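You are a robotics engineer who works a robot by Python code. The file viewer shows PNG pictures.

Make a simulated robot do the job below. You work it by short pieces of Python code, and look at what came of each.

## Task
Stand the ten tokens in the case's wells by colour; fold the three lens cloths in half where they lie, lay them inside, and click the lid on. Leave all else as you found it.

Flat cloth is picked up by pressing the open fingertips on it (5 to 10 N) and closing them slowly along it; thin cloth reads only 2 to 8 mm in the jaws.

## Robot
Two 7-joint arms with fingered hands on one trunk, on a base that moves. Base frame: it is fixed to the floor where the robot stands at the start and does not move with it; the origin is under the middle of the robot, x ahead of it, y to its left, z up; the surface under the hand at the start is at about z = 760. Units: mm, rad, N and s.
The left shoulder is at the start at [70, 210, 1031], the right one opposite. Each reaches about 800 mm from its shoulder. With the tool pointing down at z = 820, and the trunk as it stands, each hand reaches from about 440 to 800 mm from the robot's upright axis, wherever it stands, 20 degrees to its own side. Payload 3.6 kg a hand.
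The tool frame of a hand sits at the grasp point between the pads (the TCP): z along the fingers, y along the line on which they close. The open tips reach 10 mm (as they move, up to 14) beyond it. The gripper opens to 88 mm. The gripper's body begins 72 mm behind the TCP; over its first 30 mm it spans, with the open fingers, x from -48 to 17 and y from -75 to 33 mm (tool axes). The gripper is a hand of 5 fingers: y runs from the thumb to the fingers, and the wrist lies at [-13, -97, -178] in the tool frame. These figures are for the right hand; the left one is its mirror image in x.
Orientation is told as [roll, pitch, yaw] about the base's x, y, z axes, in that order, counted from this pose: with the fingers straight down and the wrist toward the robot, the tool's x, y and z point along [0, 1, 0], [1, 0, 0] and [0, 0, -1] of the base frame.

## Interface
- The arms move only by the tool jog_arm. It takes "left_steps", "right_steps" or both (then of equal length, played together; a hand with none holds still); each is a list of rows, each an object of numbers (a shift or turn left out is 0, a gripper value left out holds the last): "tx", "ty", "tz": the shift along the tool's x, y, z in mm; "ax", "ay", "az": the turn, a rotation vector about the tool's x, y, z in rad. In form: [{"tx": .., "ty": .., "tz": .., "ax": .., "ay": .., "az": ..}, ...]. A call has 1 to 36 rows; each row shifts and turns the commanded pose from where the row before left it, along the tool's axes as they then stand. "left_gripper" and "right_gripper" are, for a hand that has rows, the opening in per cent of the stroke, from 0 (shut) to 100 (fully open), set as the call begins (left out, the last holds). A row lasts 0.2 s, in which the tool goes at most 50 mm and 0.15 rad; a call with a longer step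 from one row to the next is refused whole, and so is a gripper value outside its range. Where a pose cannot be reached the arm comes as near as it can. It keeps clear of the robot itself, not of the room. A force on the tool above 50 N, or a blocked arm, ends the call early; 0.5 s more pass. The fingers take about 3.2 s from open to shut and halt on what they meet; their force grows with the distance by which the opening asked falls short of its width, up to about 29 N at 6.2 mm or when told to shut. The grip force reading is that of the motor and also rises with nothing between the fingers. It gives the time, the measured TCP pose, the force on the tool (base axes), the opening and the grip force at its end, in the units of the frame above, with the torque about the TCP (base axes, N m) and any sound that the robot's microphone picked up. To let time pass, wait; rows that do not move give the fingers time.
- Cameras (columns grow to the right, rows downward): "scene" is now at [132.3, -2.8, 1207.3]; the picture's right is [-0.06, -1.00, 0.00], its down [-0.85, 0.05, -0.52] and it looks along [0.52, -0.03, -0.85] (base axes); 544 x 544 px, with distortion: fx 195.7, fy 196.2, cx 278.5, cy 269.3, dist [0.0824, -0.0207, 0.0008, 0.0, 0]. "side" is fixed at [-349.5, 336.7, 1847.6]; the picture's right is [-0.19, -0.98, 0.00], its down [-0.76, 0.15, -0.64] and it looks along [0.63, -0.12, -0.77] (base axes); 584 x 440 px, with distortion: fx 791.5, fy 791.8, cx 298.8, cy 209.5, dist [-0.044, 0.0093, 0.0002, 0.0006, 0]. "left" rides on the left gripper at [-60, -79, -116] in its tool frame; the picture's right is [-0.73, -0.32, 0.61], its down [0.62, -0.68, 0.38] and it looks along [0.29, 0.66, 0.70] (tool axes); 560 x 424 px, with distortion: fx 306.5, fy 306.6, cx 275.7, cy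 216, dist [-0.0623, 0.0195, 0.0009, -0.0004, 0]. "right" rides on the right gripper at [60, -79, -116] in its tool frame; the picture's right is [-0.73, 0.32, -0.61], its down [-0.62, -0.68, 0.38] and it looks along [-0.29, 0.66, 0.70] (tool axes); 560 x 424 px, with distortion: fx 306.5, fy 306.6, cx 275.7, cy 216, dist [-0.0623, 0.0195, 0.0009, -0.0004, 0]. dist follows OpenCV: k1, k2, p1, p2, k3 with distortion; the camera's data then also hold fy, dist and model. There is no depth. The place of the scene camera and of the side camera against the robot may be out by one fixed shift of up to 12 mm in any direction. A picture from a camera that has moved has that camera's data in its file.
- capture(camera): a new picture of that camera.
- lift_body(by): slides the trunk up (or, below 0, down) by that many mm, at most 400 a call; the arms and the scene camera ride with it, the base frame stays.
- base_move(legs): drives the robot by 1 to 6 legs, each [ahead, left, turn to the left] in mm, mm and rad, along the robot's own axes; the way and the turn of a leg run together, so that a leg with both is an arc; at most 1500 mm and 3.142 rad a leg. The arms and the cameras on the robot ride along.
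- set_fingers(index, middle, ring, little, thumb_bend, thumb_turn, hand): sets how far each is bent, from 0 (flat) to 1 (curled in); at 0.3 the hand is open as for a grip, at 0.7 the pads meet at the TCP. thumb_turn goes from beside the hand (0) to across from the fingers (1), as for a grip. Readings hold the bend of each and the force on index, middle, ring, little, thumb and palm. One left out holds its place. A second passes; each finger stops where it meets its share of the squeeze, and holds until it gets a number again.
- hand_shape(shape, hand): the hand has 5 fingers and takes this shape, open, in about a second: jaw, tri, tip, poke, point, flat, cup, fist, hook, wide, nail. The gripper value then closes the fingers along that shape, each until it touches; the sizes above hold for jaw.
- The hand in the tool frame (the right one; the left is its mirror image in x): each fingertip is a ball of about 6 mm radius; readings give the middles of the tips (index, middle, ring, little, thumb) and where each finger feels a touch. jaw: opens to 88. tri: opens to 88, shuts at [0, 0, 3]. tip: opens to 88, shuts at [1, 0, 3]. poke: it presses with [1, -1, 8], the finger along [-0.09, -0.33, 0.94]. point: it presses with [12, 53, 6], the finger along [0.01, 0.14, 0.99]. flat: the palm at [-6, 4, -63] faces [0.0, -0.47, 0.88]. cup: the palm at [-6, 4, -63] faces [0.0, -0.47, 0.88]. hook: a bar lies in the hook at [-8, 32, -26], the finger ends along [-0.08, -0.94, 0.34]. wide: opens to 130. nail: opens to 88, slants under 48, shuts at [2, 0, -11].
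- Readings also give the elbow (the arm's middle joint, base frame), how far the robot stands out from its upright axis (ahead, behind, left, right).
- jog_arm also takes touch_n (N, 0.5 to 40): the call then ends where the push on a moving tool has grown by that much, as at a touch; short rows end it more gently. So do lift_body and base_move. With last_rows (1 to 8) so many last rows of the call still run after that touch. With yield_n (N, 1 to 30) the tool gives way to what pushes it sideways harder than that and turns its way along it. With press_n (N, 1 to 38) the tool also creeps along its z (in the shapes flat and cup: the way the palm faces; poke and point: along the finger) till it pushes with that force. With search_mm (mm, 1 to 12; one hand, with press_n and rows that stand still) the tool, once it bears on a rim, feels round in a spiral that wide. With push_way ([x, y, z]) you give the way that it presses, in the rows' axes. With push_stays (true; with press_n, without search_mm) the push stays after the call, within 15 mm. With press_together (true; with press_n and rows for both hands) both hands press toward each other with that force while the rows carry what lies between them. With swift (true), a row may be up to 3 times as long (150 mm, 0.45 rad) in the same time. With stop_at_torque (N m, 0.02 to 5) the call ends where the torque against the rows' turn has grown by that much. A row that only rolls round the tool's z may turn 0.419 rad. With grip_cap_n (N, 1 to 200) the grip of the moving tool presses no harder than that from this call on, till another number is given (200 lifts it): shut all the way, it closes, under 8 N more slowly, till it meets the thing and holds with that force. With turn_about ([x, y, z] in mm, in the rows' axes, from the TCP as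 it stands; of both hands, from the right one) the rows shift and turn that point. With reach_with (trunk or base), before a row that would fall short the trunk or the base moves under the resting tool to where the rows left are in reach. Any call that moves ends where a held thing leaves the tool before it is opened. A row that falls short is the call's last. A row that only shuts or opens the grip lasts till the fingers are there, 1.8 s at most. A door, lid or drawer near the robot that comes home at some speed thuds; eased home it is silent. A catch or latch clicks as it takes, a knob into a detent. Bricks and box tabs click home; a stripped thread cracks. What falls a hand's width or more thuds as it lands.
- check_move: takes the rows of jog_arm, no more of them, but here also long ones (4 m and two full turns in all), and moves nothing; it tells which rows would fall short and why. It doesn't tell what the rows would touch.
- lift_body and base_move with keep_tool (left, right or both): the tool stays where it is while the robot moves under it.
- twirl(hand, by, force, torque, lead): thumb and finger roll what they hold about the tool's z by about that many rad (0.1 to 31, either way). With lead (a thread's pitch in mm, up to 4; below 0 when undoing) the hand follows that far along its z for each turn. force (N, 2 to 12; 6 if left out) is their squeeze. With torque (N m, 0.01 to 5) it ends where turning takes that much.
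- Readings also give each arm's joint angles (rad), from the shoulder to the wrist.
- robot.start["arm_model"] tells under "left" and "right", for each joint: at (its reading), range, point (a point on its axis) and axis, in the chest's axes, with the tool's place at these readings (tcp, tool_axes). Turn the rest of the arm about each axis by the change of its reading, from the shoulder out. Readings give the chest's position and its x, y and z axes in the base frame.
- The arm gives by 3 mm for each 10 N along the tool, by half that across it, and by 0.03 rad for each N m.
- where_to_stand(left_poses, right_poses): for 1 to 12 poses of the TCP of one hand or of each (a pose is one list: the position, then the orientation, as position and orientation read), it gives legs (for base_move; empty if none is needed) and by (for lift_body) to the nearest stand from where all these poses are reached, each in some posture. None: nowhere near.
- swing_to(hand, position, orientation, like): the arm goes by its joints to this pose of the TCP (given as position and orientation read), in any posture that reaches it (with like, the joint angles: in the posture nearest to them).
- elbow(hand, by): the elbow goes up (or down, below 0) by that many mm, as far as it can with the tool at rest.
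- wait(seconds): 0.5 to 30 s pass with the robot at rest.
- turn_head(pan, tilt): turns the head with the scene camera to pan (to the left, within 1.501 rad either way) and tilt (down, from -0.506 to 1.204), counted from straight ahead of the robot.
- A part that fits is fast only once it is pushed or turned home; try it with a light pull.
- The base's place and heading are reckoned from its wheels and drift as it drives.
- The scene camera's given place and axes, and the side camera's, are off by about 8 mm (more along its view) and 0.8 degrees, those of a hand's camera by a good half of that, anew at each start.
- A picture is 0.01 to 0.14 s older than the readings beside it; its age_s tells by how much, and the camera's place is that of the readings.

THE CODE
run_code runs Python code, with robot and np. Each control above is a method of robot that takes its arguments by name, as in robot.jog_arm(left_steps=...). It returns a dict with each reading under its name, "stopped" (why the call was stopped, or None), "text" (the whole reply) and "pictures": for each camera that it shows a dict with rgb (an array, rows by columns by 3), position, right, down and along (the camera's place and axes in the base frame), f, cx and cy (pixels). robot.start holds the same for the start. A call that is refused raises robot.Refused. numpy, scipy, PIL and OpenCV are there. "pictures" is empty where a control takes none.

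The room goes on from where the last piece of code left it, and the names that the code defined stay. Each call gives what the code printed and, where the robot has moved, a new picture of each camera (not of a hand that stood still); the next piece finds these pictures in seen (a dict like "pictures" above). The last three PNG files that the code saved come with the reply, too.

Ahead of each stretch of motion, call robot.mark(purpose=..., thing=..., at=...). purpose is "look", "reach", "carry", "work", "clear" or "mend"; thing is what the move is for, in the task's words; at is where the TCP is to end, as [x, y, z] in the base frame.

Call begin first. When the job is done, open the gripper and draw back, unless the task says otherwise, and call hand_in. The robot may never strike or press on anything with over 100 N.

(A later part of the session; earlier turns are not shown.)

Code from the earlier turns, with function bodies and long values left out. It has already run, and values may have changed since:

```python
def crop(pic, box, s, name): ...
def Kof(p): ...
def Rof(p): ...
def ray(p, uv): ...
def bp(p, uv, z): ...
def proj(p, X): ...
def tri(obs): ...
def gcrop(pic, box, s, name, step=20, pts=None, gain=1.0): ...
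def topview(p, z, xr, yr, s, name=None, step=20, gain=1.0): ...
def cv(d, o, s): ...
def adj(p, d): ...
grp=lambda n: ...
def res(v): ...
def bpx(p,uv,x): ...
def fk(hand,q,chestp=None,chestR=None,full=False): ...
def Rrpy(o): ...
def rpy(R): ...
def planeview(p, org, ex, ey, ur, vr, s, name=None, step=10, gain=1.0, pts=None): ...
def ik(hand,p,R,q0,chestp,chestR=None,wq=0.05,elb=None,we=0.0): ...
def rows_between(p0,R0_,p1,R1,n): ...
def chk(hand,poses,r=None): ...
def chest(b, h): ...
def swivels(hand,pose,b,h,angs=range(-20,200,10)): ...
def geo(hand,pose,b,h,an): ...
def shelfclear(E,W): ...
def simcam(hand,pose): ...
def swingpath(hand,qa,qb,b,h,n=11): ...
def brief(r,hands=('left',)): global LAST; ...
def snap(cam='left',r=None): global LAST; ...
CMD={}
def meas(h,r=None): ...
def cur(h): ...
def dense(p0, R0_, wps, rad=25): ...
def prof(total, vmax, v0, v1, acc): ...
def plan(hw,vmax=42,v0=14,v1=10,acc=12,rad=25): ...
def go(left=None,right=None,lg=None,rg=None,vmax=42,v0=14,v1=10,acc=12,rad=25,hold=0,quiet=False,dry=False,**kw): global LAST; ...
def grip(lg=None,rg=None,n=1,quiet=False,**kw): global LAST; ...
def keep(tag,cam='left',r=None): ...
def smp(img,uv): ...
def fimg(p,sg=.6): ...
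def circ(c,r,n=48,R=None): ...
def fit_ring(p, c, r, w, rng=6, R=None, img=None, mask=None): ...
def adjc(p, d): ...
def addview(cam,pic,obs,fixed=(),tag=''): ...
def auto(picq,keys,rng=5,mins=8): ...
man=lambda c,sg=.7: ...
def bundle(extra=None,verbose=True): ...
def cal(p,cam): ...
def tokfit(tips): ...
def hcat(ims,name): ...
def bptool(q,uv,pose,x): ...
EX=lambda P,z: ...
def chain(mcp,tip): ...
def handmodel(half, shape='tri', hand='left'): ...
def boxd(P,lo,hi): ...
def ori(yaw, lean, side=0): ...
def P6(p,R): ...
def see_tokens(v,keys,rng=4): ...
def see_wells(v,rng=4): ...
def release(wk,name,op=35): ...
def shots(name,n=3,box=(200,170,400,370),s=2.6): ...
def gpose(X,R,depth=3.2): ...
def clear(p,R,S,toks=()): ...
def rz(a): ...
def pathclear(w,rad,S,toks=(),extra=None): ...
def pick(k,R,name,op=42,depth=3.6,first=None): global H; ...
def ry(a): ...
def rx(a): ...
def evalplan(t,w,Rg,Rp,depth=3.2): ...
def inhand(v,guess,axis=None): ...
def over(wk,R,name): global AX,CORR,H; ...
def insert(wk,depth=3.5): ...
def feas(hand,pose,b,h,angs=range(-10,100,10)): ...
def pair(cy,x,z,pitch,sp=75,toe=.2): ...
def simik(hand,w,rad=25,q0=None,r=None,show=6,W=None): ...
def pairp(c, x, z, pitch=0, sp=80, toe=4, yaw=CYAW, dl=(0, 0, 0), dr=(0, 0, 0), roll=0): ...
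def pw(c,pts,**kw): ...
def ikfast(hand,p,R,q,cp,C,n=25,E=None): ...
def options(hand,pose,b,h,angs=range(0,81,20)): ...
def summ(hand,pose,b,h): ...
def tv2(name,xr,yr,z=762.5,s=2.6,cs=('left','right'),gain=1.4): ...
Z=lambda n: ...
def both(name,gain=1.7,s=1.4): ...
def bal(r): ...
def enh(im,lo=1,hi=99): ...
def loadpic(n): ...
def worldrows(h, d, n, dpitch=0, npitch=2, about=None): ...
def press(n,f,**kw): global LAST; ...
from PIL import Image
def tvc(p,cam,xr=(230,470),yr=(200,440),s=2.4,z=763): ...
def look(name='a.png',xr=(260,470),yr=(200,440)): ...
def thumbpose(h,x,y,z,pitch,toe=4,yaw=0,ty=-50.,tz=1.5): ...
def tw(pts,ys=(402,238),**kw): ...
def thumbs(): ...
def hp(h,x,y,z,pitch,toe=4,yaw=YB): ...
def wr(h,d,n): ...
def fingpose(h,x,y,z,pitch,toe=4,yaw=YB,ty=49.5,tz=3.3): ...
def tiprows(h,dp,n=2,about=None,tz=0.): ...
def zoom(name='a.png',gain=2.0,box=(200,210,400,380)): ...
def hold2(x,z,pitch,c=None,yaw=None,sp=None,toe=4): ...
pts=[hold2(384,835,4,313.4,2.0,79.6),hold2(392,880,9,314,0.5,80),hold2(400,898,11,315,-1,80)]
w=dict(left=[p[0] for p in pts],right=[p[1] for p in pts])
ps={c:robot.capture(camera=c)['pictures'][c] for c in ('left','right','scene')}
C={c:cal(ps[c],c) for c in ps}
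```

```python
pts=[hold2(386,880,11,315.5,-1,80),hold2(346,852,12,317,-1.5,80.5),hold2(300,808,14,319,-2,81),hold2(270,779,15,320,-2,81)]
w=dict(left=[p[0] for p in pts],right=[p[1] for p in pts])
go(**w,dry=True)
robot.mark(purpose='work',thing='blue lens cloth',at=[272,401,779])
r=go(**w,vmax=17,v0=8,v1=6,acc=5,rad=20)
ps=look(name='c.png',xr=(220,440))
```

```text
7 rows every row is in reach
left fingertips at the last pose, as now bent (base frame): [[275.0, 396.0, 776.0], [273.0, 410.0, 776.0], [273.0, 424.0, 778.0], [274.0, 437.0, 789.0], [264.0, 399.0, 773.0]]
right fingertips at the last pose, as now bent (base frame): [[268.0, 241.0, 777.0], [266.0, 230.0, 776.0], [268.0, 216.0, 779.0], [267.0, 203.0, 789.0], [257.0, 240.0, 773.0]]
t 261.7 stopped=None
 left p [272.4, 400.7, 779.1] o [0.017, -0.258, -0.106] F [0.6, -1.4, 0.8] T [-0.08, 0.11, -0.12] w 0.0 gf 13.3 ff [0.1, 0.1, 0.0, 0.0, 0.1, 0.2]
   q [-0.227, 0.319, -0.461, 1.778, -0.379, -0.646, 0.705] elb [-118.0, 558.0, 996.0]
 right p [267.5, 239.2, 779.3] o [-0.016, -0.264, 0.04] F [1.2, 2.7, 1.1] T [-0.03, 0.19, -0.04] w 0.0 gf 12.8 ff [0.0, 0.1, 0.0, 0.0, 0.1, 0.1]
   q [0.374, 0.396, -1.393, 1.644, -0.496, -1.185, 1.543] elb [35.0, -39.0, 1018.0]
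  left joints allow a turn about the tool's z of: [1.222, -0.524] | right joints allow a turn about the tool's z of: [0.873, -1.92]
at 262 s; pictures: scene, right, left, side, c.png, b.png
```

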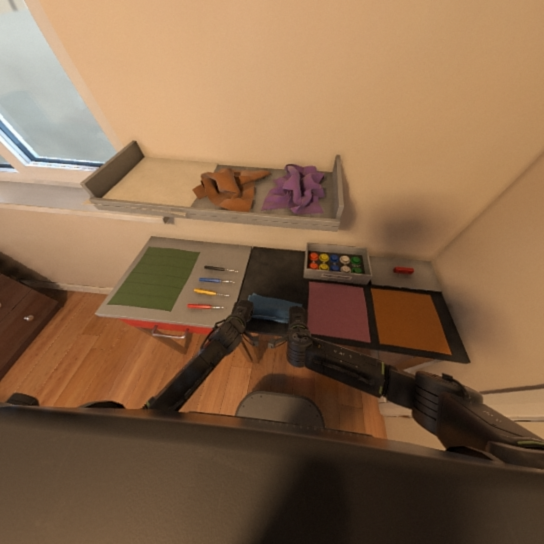

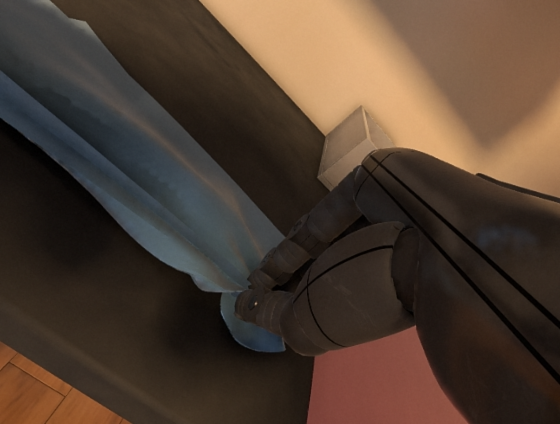

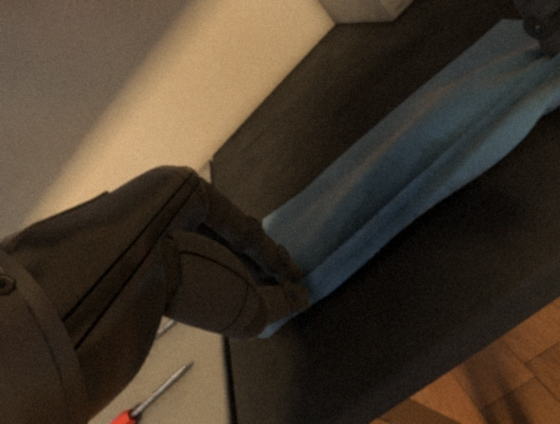

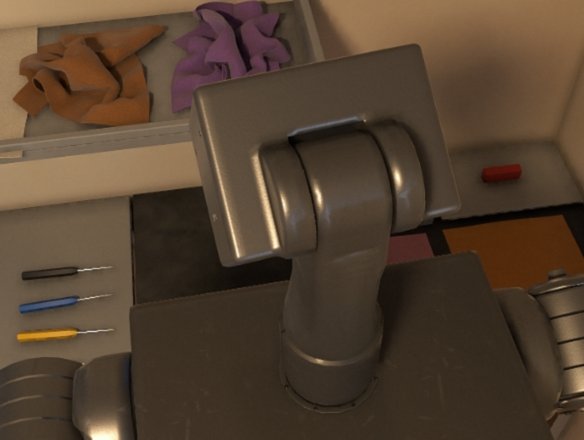

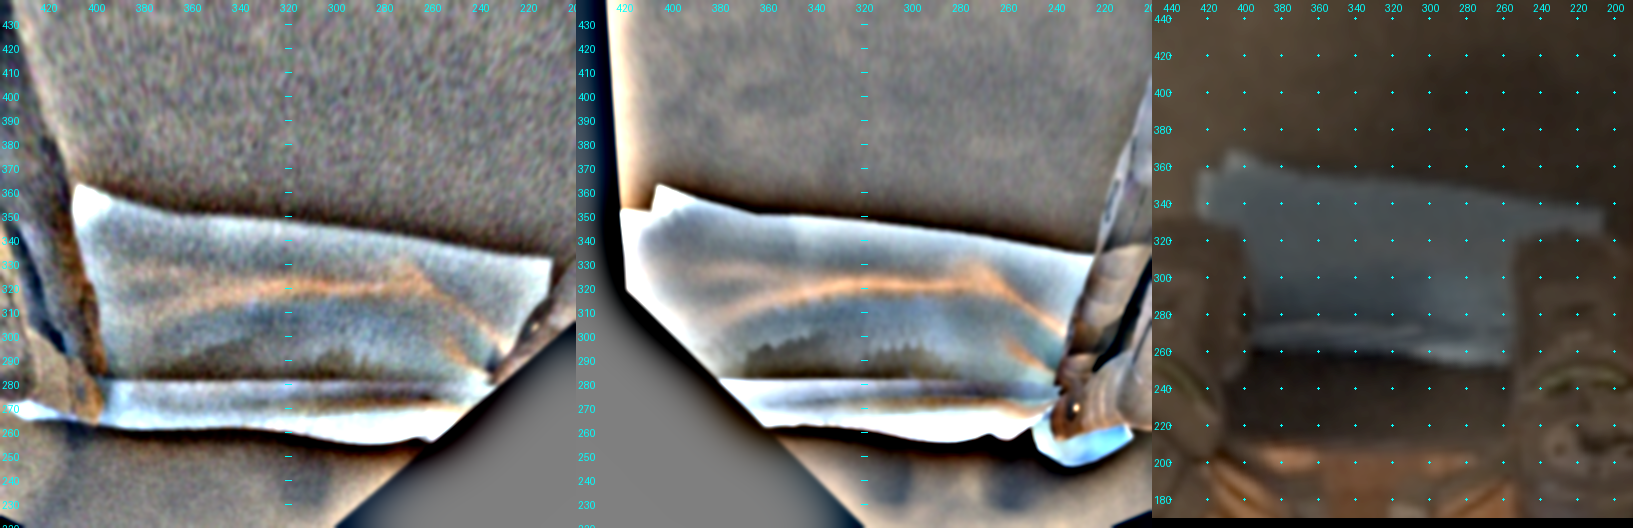

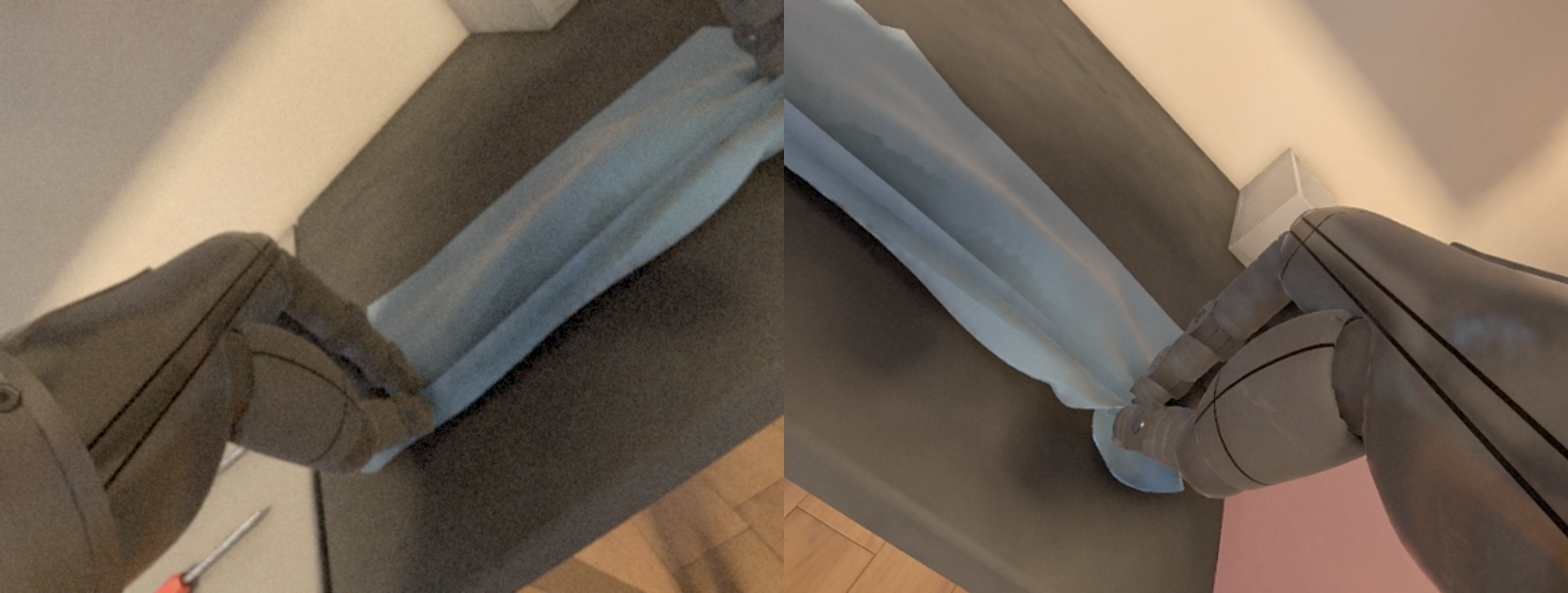

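```python
pts=[hold2(300,850,17,322,-2,81),hold2(370,908,22,326,-2,81),hold2(497,910,28,328,-2,81)]
w=dict(left=[p[0] for p in pts],right=[p[1] for p in pts])
go(**w,dry=True)
for p in pts:
    for k,h in enumerate(('left','right')):
        R=Rrpy(p[k][3:]); print(h,np.array(p[k][:3])+R@np.array([13 if h=='left' else -13,-97,-178]))
```

```text
10 rows every row is in reach
left fingertips at the last pose, as now bent (base frame): [[503.0, 404.0, 907.0], [500.0, 418.0, 907.0], [500.0, 432.0, 909.0], [499.0, 445.0, 919.0], [492.0, 407.0, 902.0]]
right fingertips at the last pose, as now bent (base frame): [[496.0, 249.0, 908.0], [493.0, 238.0, 907.0], [495.0, 224.0, 910.0], [492.0, 211.0, 921.0], [486.0, 249.0, 902.0]]
left [159.9 427.7 992.2]
right [152.9 226.3 992.2]
left [ 218.1  432.1 1037.1]
right [ 211.   230.8 1037.1]
left [ 332.4  434.5 1022.2]
right [ 325.4  233.2 1022.2]
at 262 s; pictures: scene, side
```

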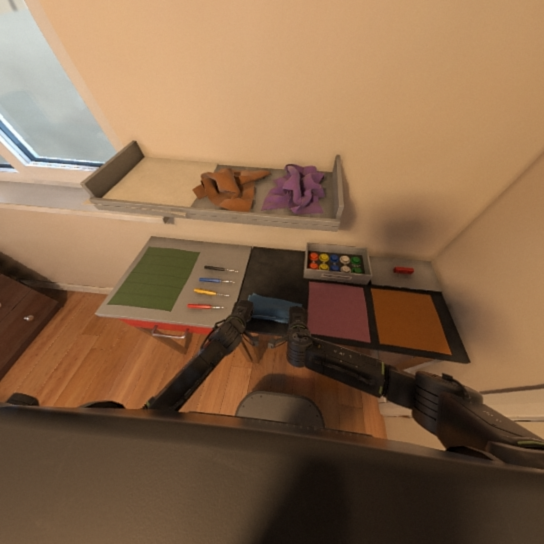

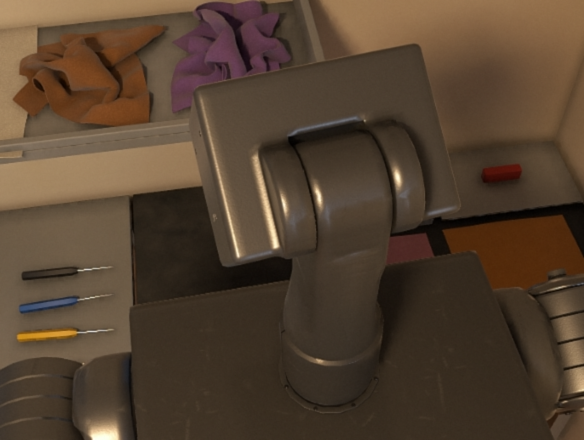

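```python
robot.mark(purpose='mend',thing='blue lens cloth',at=[500,409,910])
r=go(**w,vmax=28,v0=10,v1=6,acc=6,rad=30,hold=1)
ps={c:robot.capture(camera=c)['pictures'][c] for c in ('left','right','scene','side')}
hcat([gcrop(ps[c],(0,0,560,424),1.4,None,0,gain=1.7) for c in ('left','right')],'b.png')
hcat([gcrop(ps['scene'],(220,220,340,330),6,None,20,gain=1.5),gcrop(ps['side'],(130,160,310,310),4.4,None,20,gain=1.5)],'a.png')
```

```text
t 264.9 stopped=None
 left p [499.9, 409.2, 909.7] o [0.033, -0.484, -0.11] F [0.5, -2.3, 0.6] T [-0.02, 0.07, -0.09] w 0.0 gf 13.0 ff [0.0, 0.0, 0.0, 0.1, 0.1, 0.1]
   q [0.377, 0.265, -0.471, 1.445, -0.131, -0.632, 0.553] elb [58.0, 542.0, 1021.0]
 right p [494.7, 247.2, 909.9] o [-0.04, -0.485, 0.049] F [1.5, 2.4, 1.2] T [-0.02, 0.25, -0.04] w 0.0 gf 13.0 ff [0.0, 0.0, 0.0, 0.0, 0.0, 0.0]
   q [0.773, 0.234, -1.23, 1.292, -0.319, -0.963, 1.367] elb [143.0, 9.0, 1078.0]
  left joints allow a turn about the tool's z of: [0.698, -0.698] | right joints allow a turn about the tool's z of: [1.047, -1.396]
at 265 s; pictures: scene, right, left, side, b.png, a.png
```

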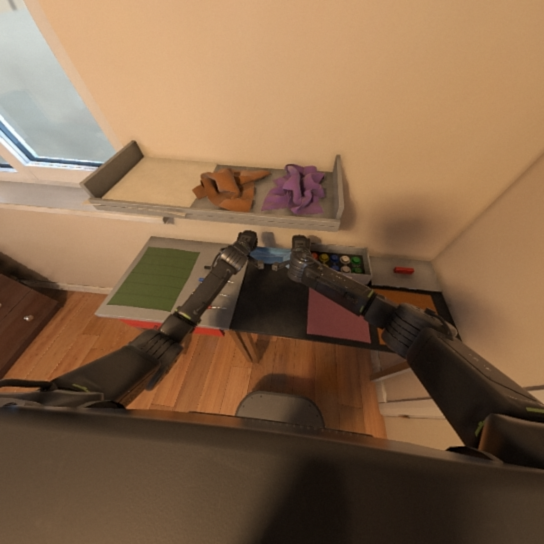

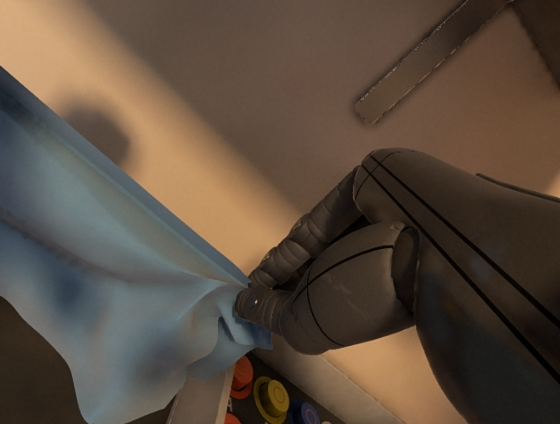

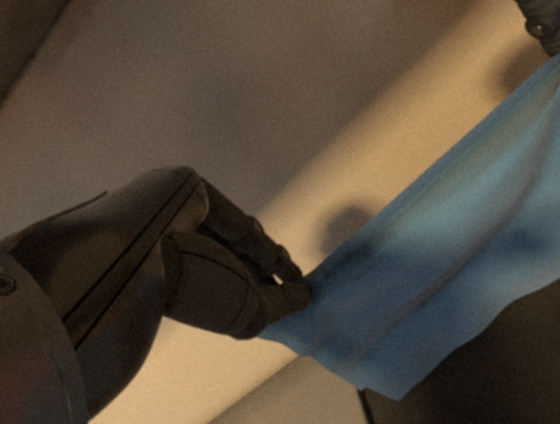

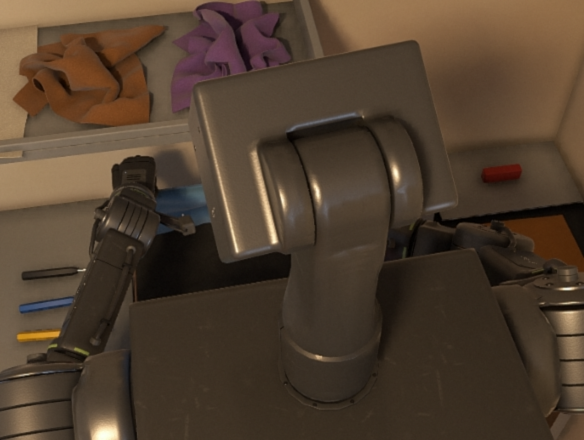

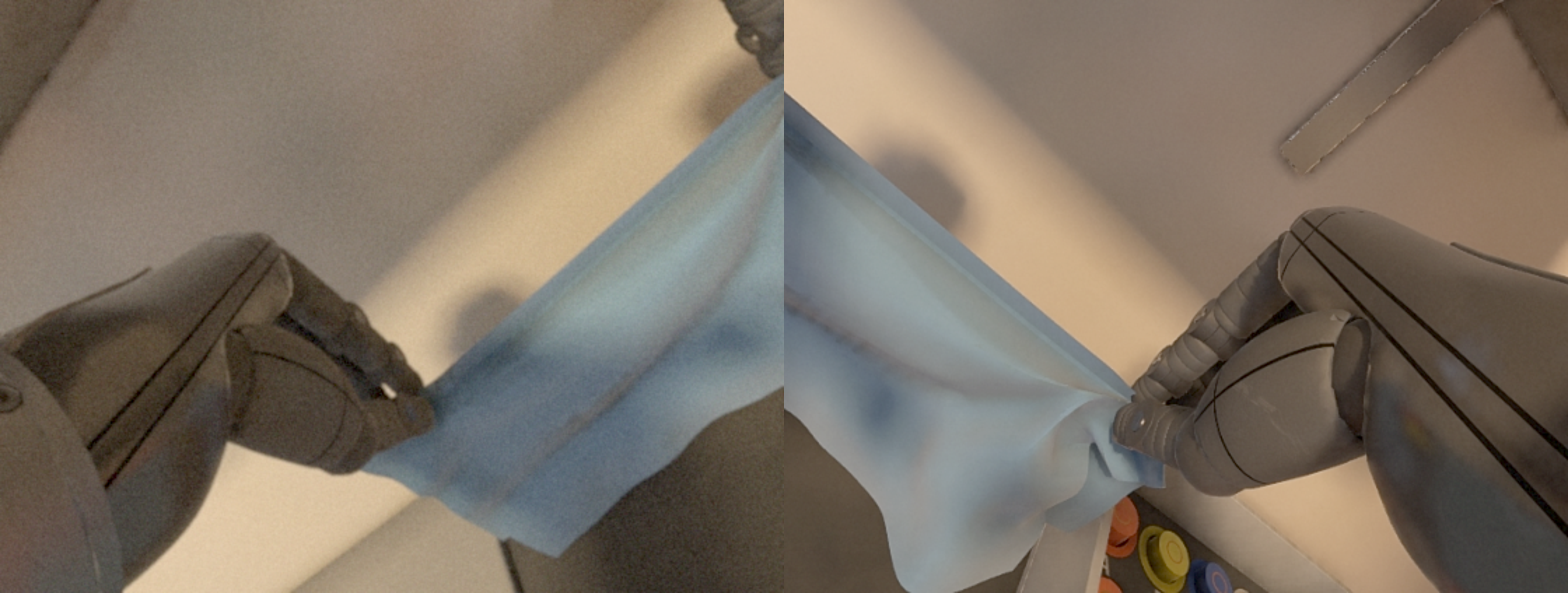

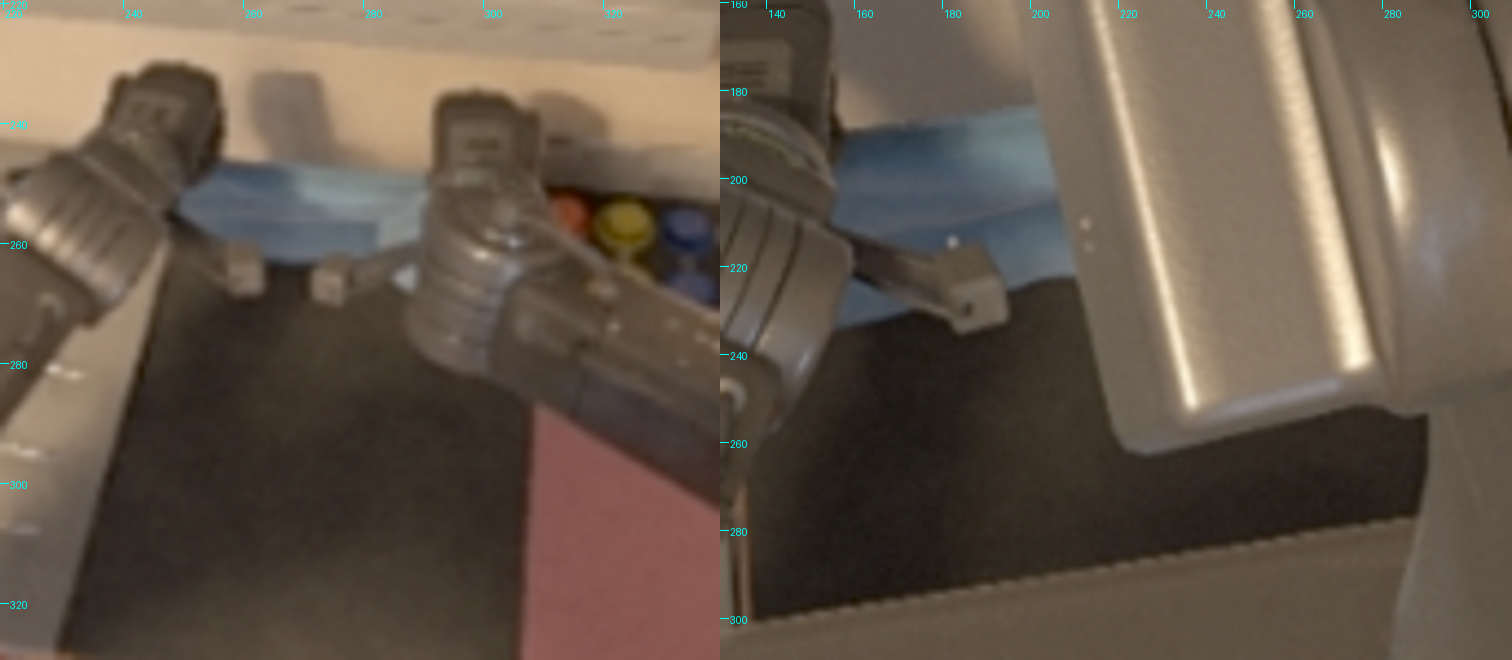

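```python
pts=[hold2(478,880,26,328,-2,80.3),hold2(425,818,21,327,-2,80.3),hold2(340,806,17,325,-2,80.3),hold2(305,803,16,324,-2,80.3)]
w=dict(left=[p[0] for p in pts],right=[p[1] for p in pts])
robot.mark(purpose='work',thing='blue lens cloth',at=[272,403,779])
r=go(**w,vmax=20,v0=8,v1=8,acc=5,rad=25)
ps=look(name='c.png',xr=(240,460))
```

```text
t 268.2 stopped=None
 left p [307.4, 404.6, 803.5] o [0.021, -0.279, -0.103] F [0.4, -1.3, 0.6] T [-0.04, 0.11, -0.09] w 0.0 gf 12.7 ff [0.0, 0.0, 0.1, 0.1, 0.1, 0.0]
   q [-0.143, 0.316, -0.445, 1.785, -0.293, -0.696, 0.634] elb [-93.0, 557.0, 993.0]
 right p [301.9, 243.2, 803.5] o [-0.021, -0.279, 0.04] F [1.2, 2.4, 0.4] T [-0.04, 0.14, -0.07] w 0.0 gf 13.0 ff [0.0, 0.1, 0.0, 0.0, 0.1, 0.0]
   q [0.419, 0.377, -1.332, 1.644, -0.44, -1.178, 1.461] elb [50.0, -33.0, 1022.0]
  left joints allow a turn about the tool's z of: [1.222, -0.524] | right joints allow a turn about the tool's z of: [0.873, -1.745]
at 268 s; pictures: scene, right, left, side, c.png, b.png
```

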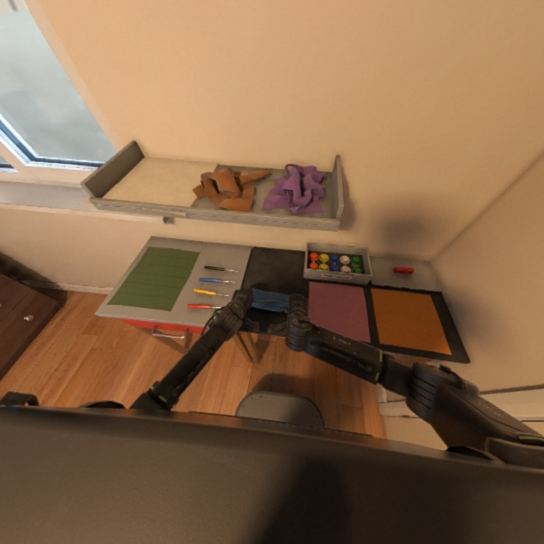

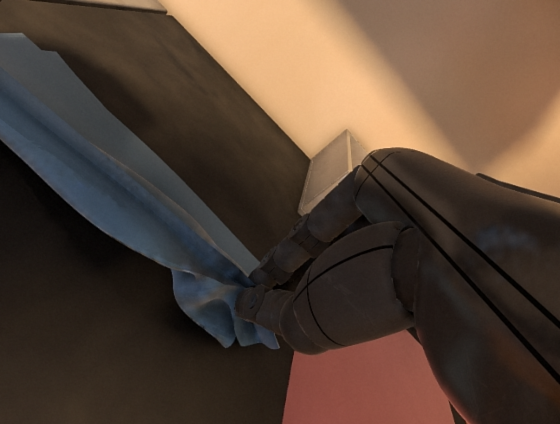

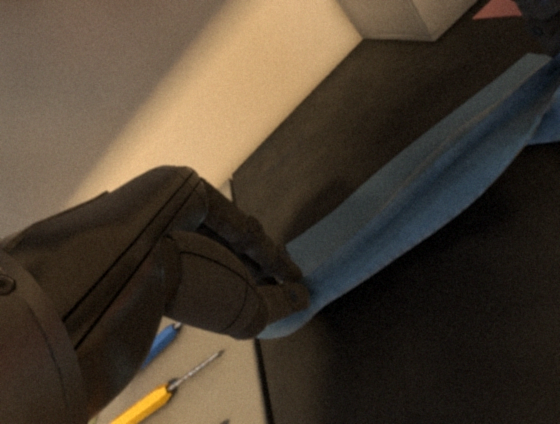

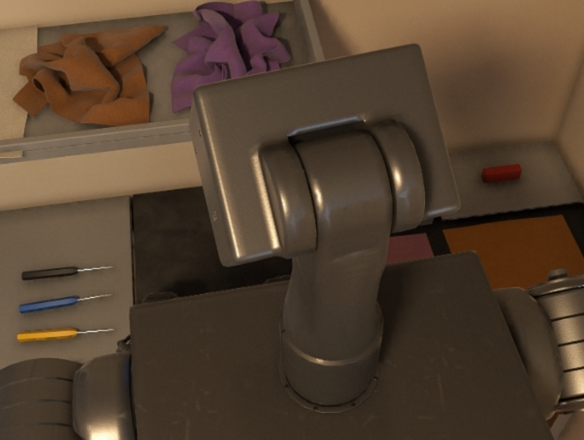

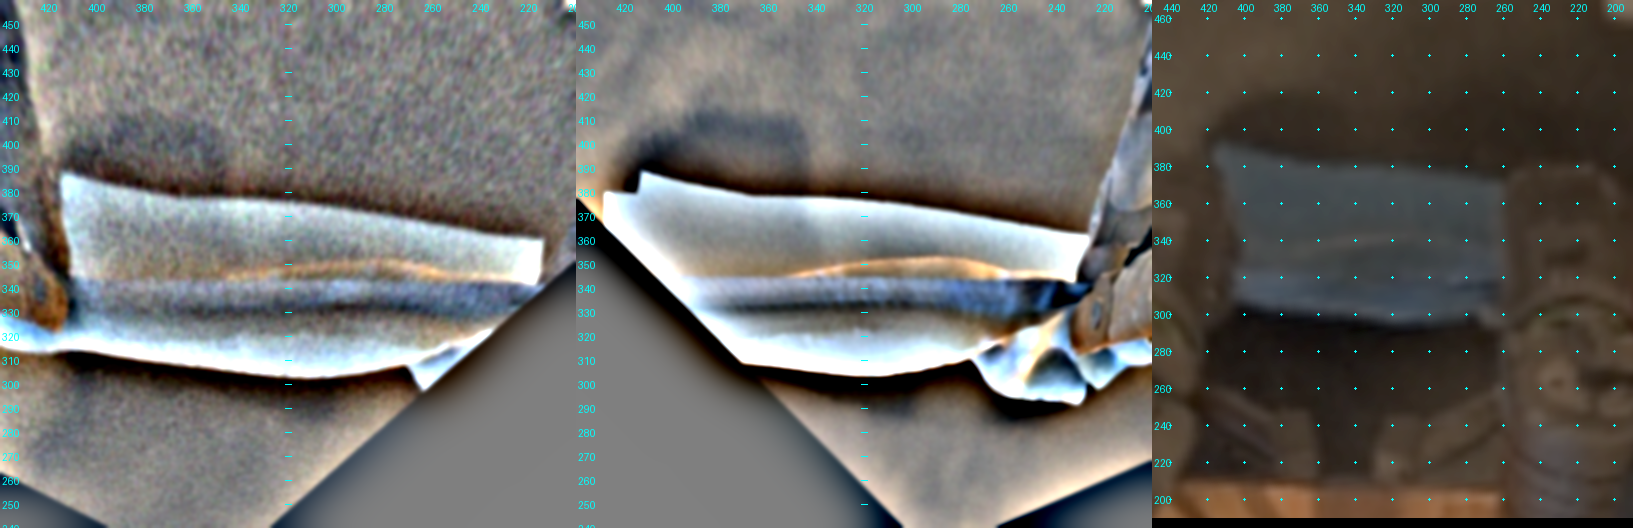

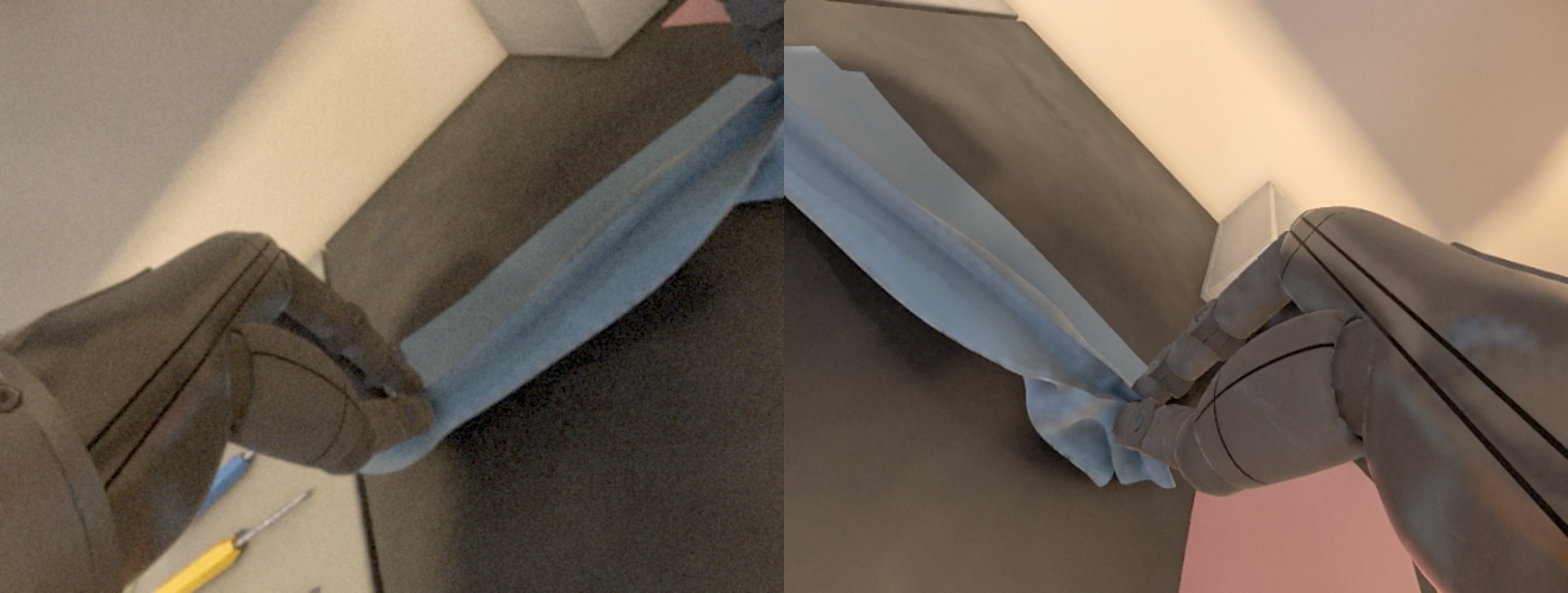

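```python
pts=[hold2(284,786,15,323,-2,80),hold2(274,775,14,323,-2,80)]
w=dict(left=[p[0] for p in pts],right=[p[1] for p in pts])
r=go(**w,vmax=12,v0=8,v1=4,acc=4,rad=10,quiet=True)
robot.mark(purpose='clear',thing='blue lens cloth',at=[285,403,815])
r=grip(30,30,3,quiet=True)
pts=[hold2(276,795,12,323,-2,80),hold2(290,822,6,323,-2,80)]
w=dict(left=[p[0] for p in pts],right=[p[1] for p in pts])
r=go(**w,vmax=14,v0=6,v1=6,acc=5,rad=10)
ps=look(name='c.png',xr=(220,420))
```

```text
t 273.8 stopped=None
 left p [292.5, 402.5, 822.1] o [0.009, -0.105, -0.107] F [0.0, 1.4, 0.1] T [-0.17, 0.0, -0.15] w 27.7 gf 0.1 ff [0.1, 0.1, 0.0, 0.0, 0.0, 0.0]
   q [-0.089, 0.361, -0.471, 1.897, -0.087, -0.976, 0.536] elb [-77.0, 570.0, 997.0]
 right p [287.1, 243.1, 822.1] o [-0.004, -0.11, 0.038] F [0.2, 0.1, 0.4] T [-0.02, 0.05, -0.02] w 25.9 gf 0.0 ff [0.1, 0.0, 0.0, 0.0, 0.0, 0.0]
   q [0.45, 0.401, -1.279, 1.761, -0.185, -1.276, 1.319] elb [58.0, -41.0, 1029.0]
  left joints allow a turn about the tool's z of: [4.363, -0.873] | right joints allow a turn about the tool's z of: [0.175, -1.396]
at 274 s; pictures: scene, right, left, side, c.png, b.png
```

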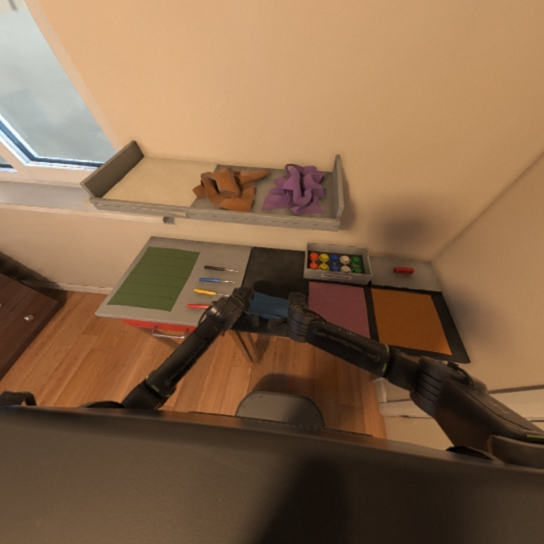

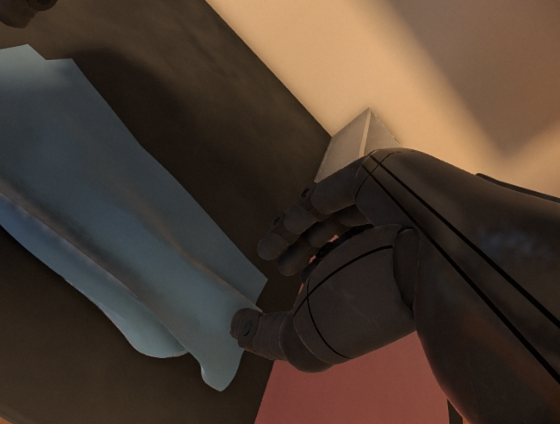

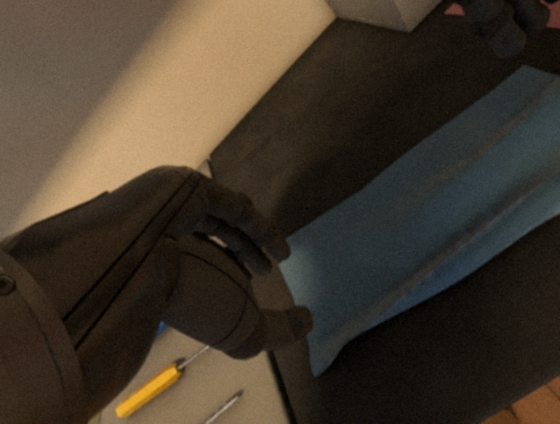

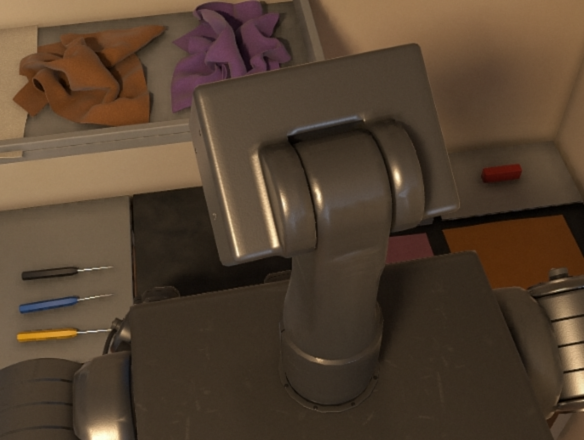

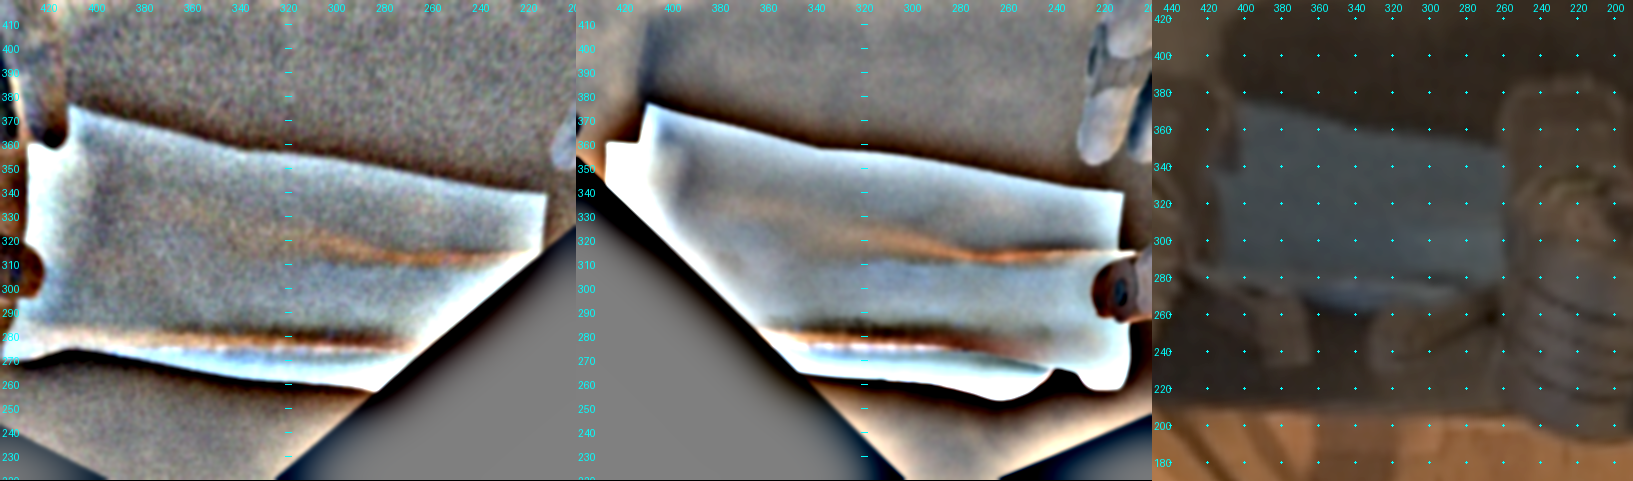

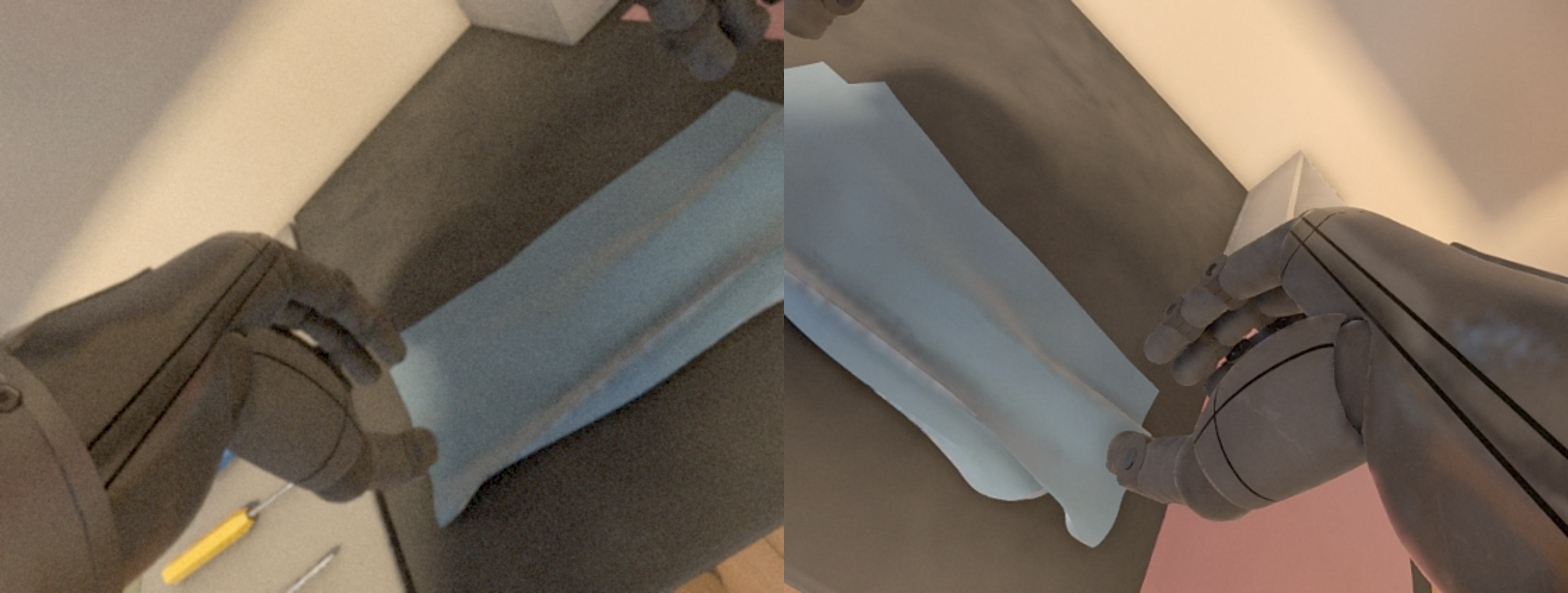

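```python
def avgpic(c,n=4):
    P=[robot.capture(camera=c)['pictures'][c] for i in range(n)]; p=dict(P[0]); p['rgb']=np.mean([q['rgb'].astype(float) for q in P],0).astype(np.uint8); return p
def zc(p,b,s,g=1.2):
    a=p['rgb'][b[1]:b[3],b[0]:b[2]].astype(float); lo,hi=np.percentile(a,[0.5,99.5]); a=np.clip((a-lo)/(hi-lo),0,1)**(1/g)*255
    return Image.fromarray(a.astype(np.uint8)).resize((int(a.shape[1]*s),int(a.shape[0]*s)),Image.BICUBIC)
pr_=avgpic('right'); pl_=avgpic('left')
zc(pr_,(40,200,300,420),5).save('a.png'); zc(pl_,(260,40,560,400),3.2).save('b.png')
```

```text
at 274 s; pictures: a.png, b.png
```

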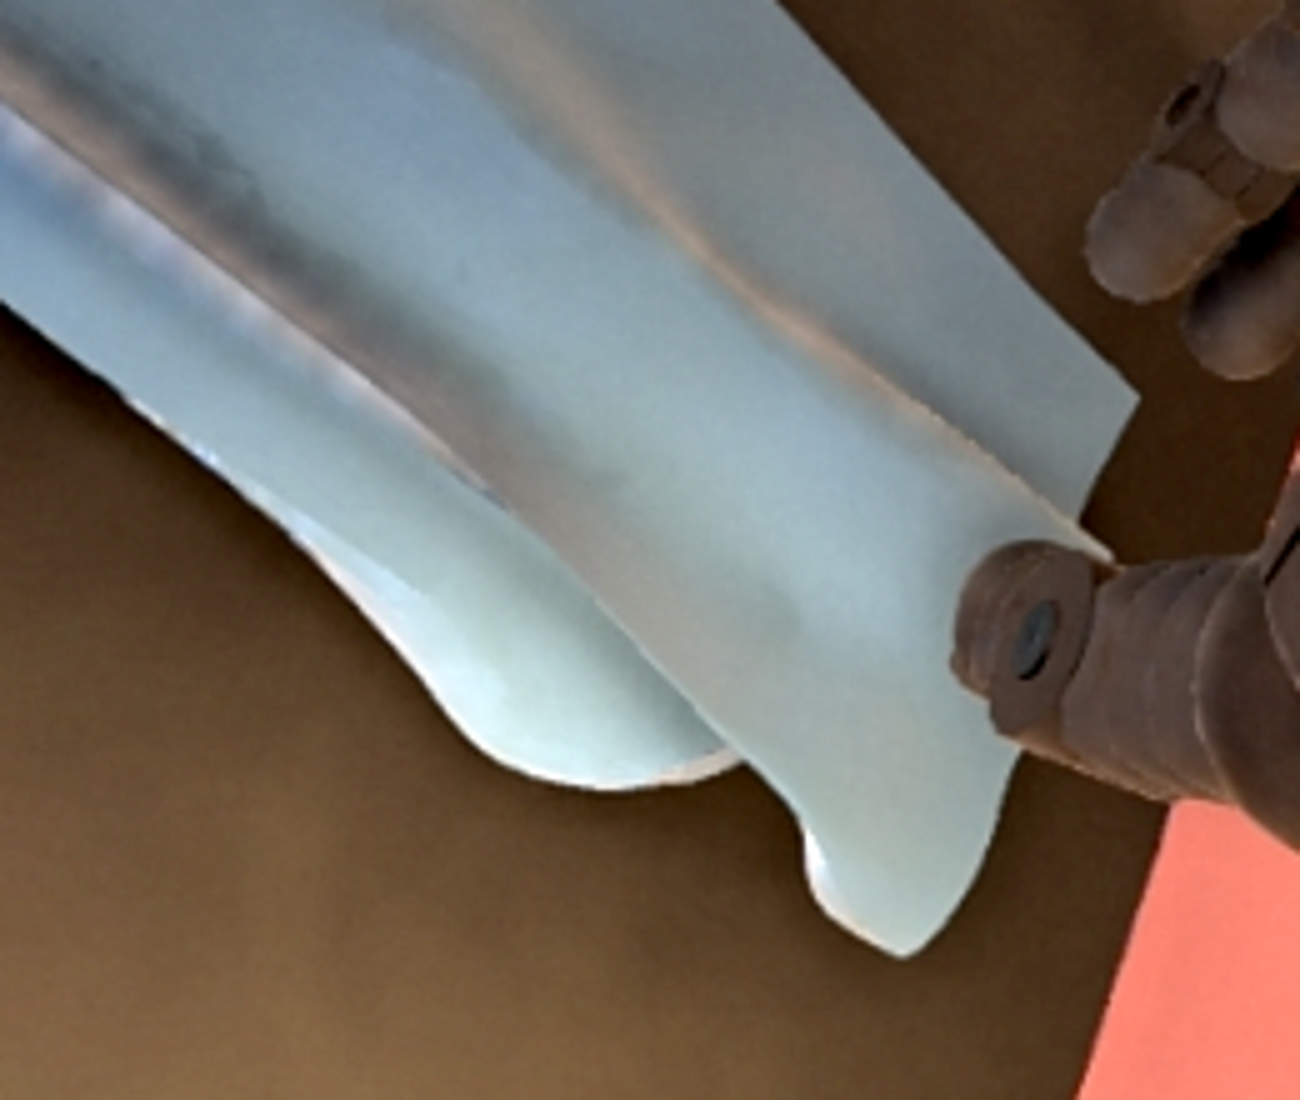

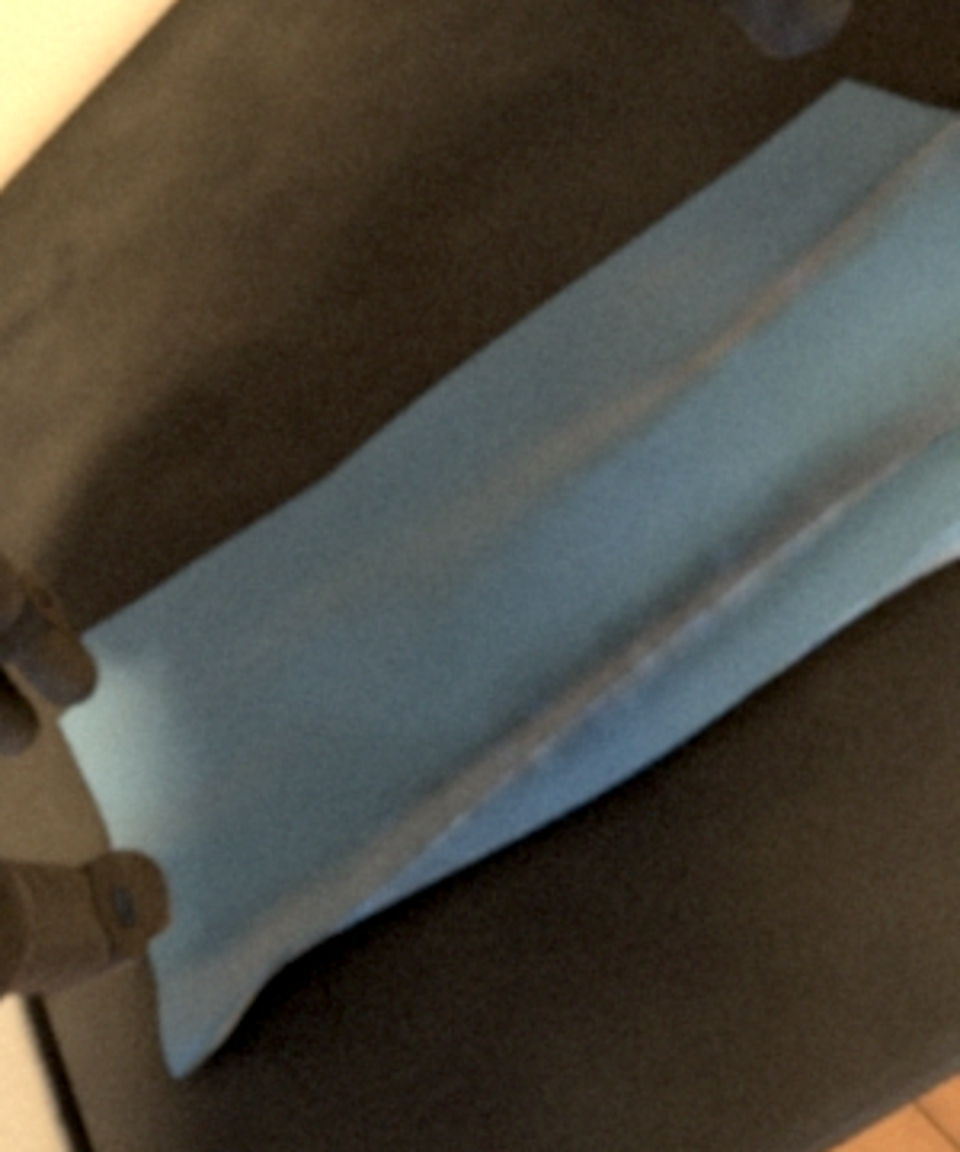

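```python
CMD.clear()
L1=fingpose('left',338,396,790,-7,toe=18,yaw=0); L2=fingpose('left',338,396,774,-7,toe=18,yaw=0)
R1=thumbpose('right',264,266,795,8,toe=18,yaw=0); R2=thumbpose('right',264,266,776,8,toe=18,yaw=0)
print(L2,R2)
w=dict(left=[L1,L2],right=[R1,R2]); go(**w,dry=True)
```

```text
[291.67577831375024, 411.2963412215599, 783.0126816429292, -0.037924323892016415, 0.11616572286684468, -0.3163647624903334] [310.88128533134426, 281.45084971874735, 784.103476331166, -0.04340223273542826, -0.13275104958403205, 0.3170448005094469]
6 rows every row is in reach
left fingertips at the last pose, as now bent (base frame): [[308.0, 401.0, 778.0], [313.0, 415.0, 777.0], [317.0, 428.0, 780.0], [324.0, 439.0, 789.0], [273.0, 418.0, 783.0]]
right fingertips at the last pose, as now bent (base frame): [[328.0, 291.0, 783.0], [333.0, 278.0, 783.0], [337.0, 265.0, 787.0], [341.0, 253.0, 799.0], [293.0, 275.0, 778.0]]
at 274 s; pictures: scene, side
```

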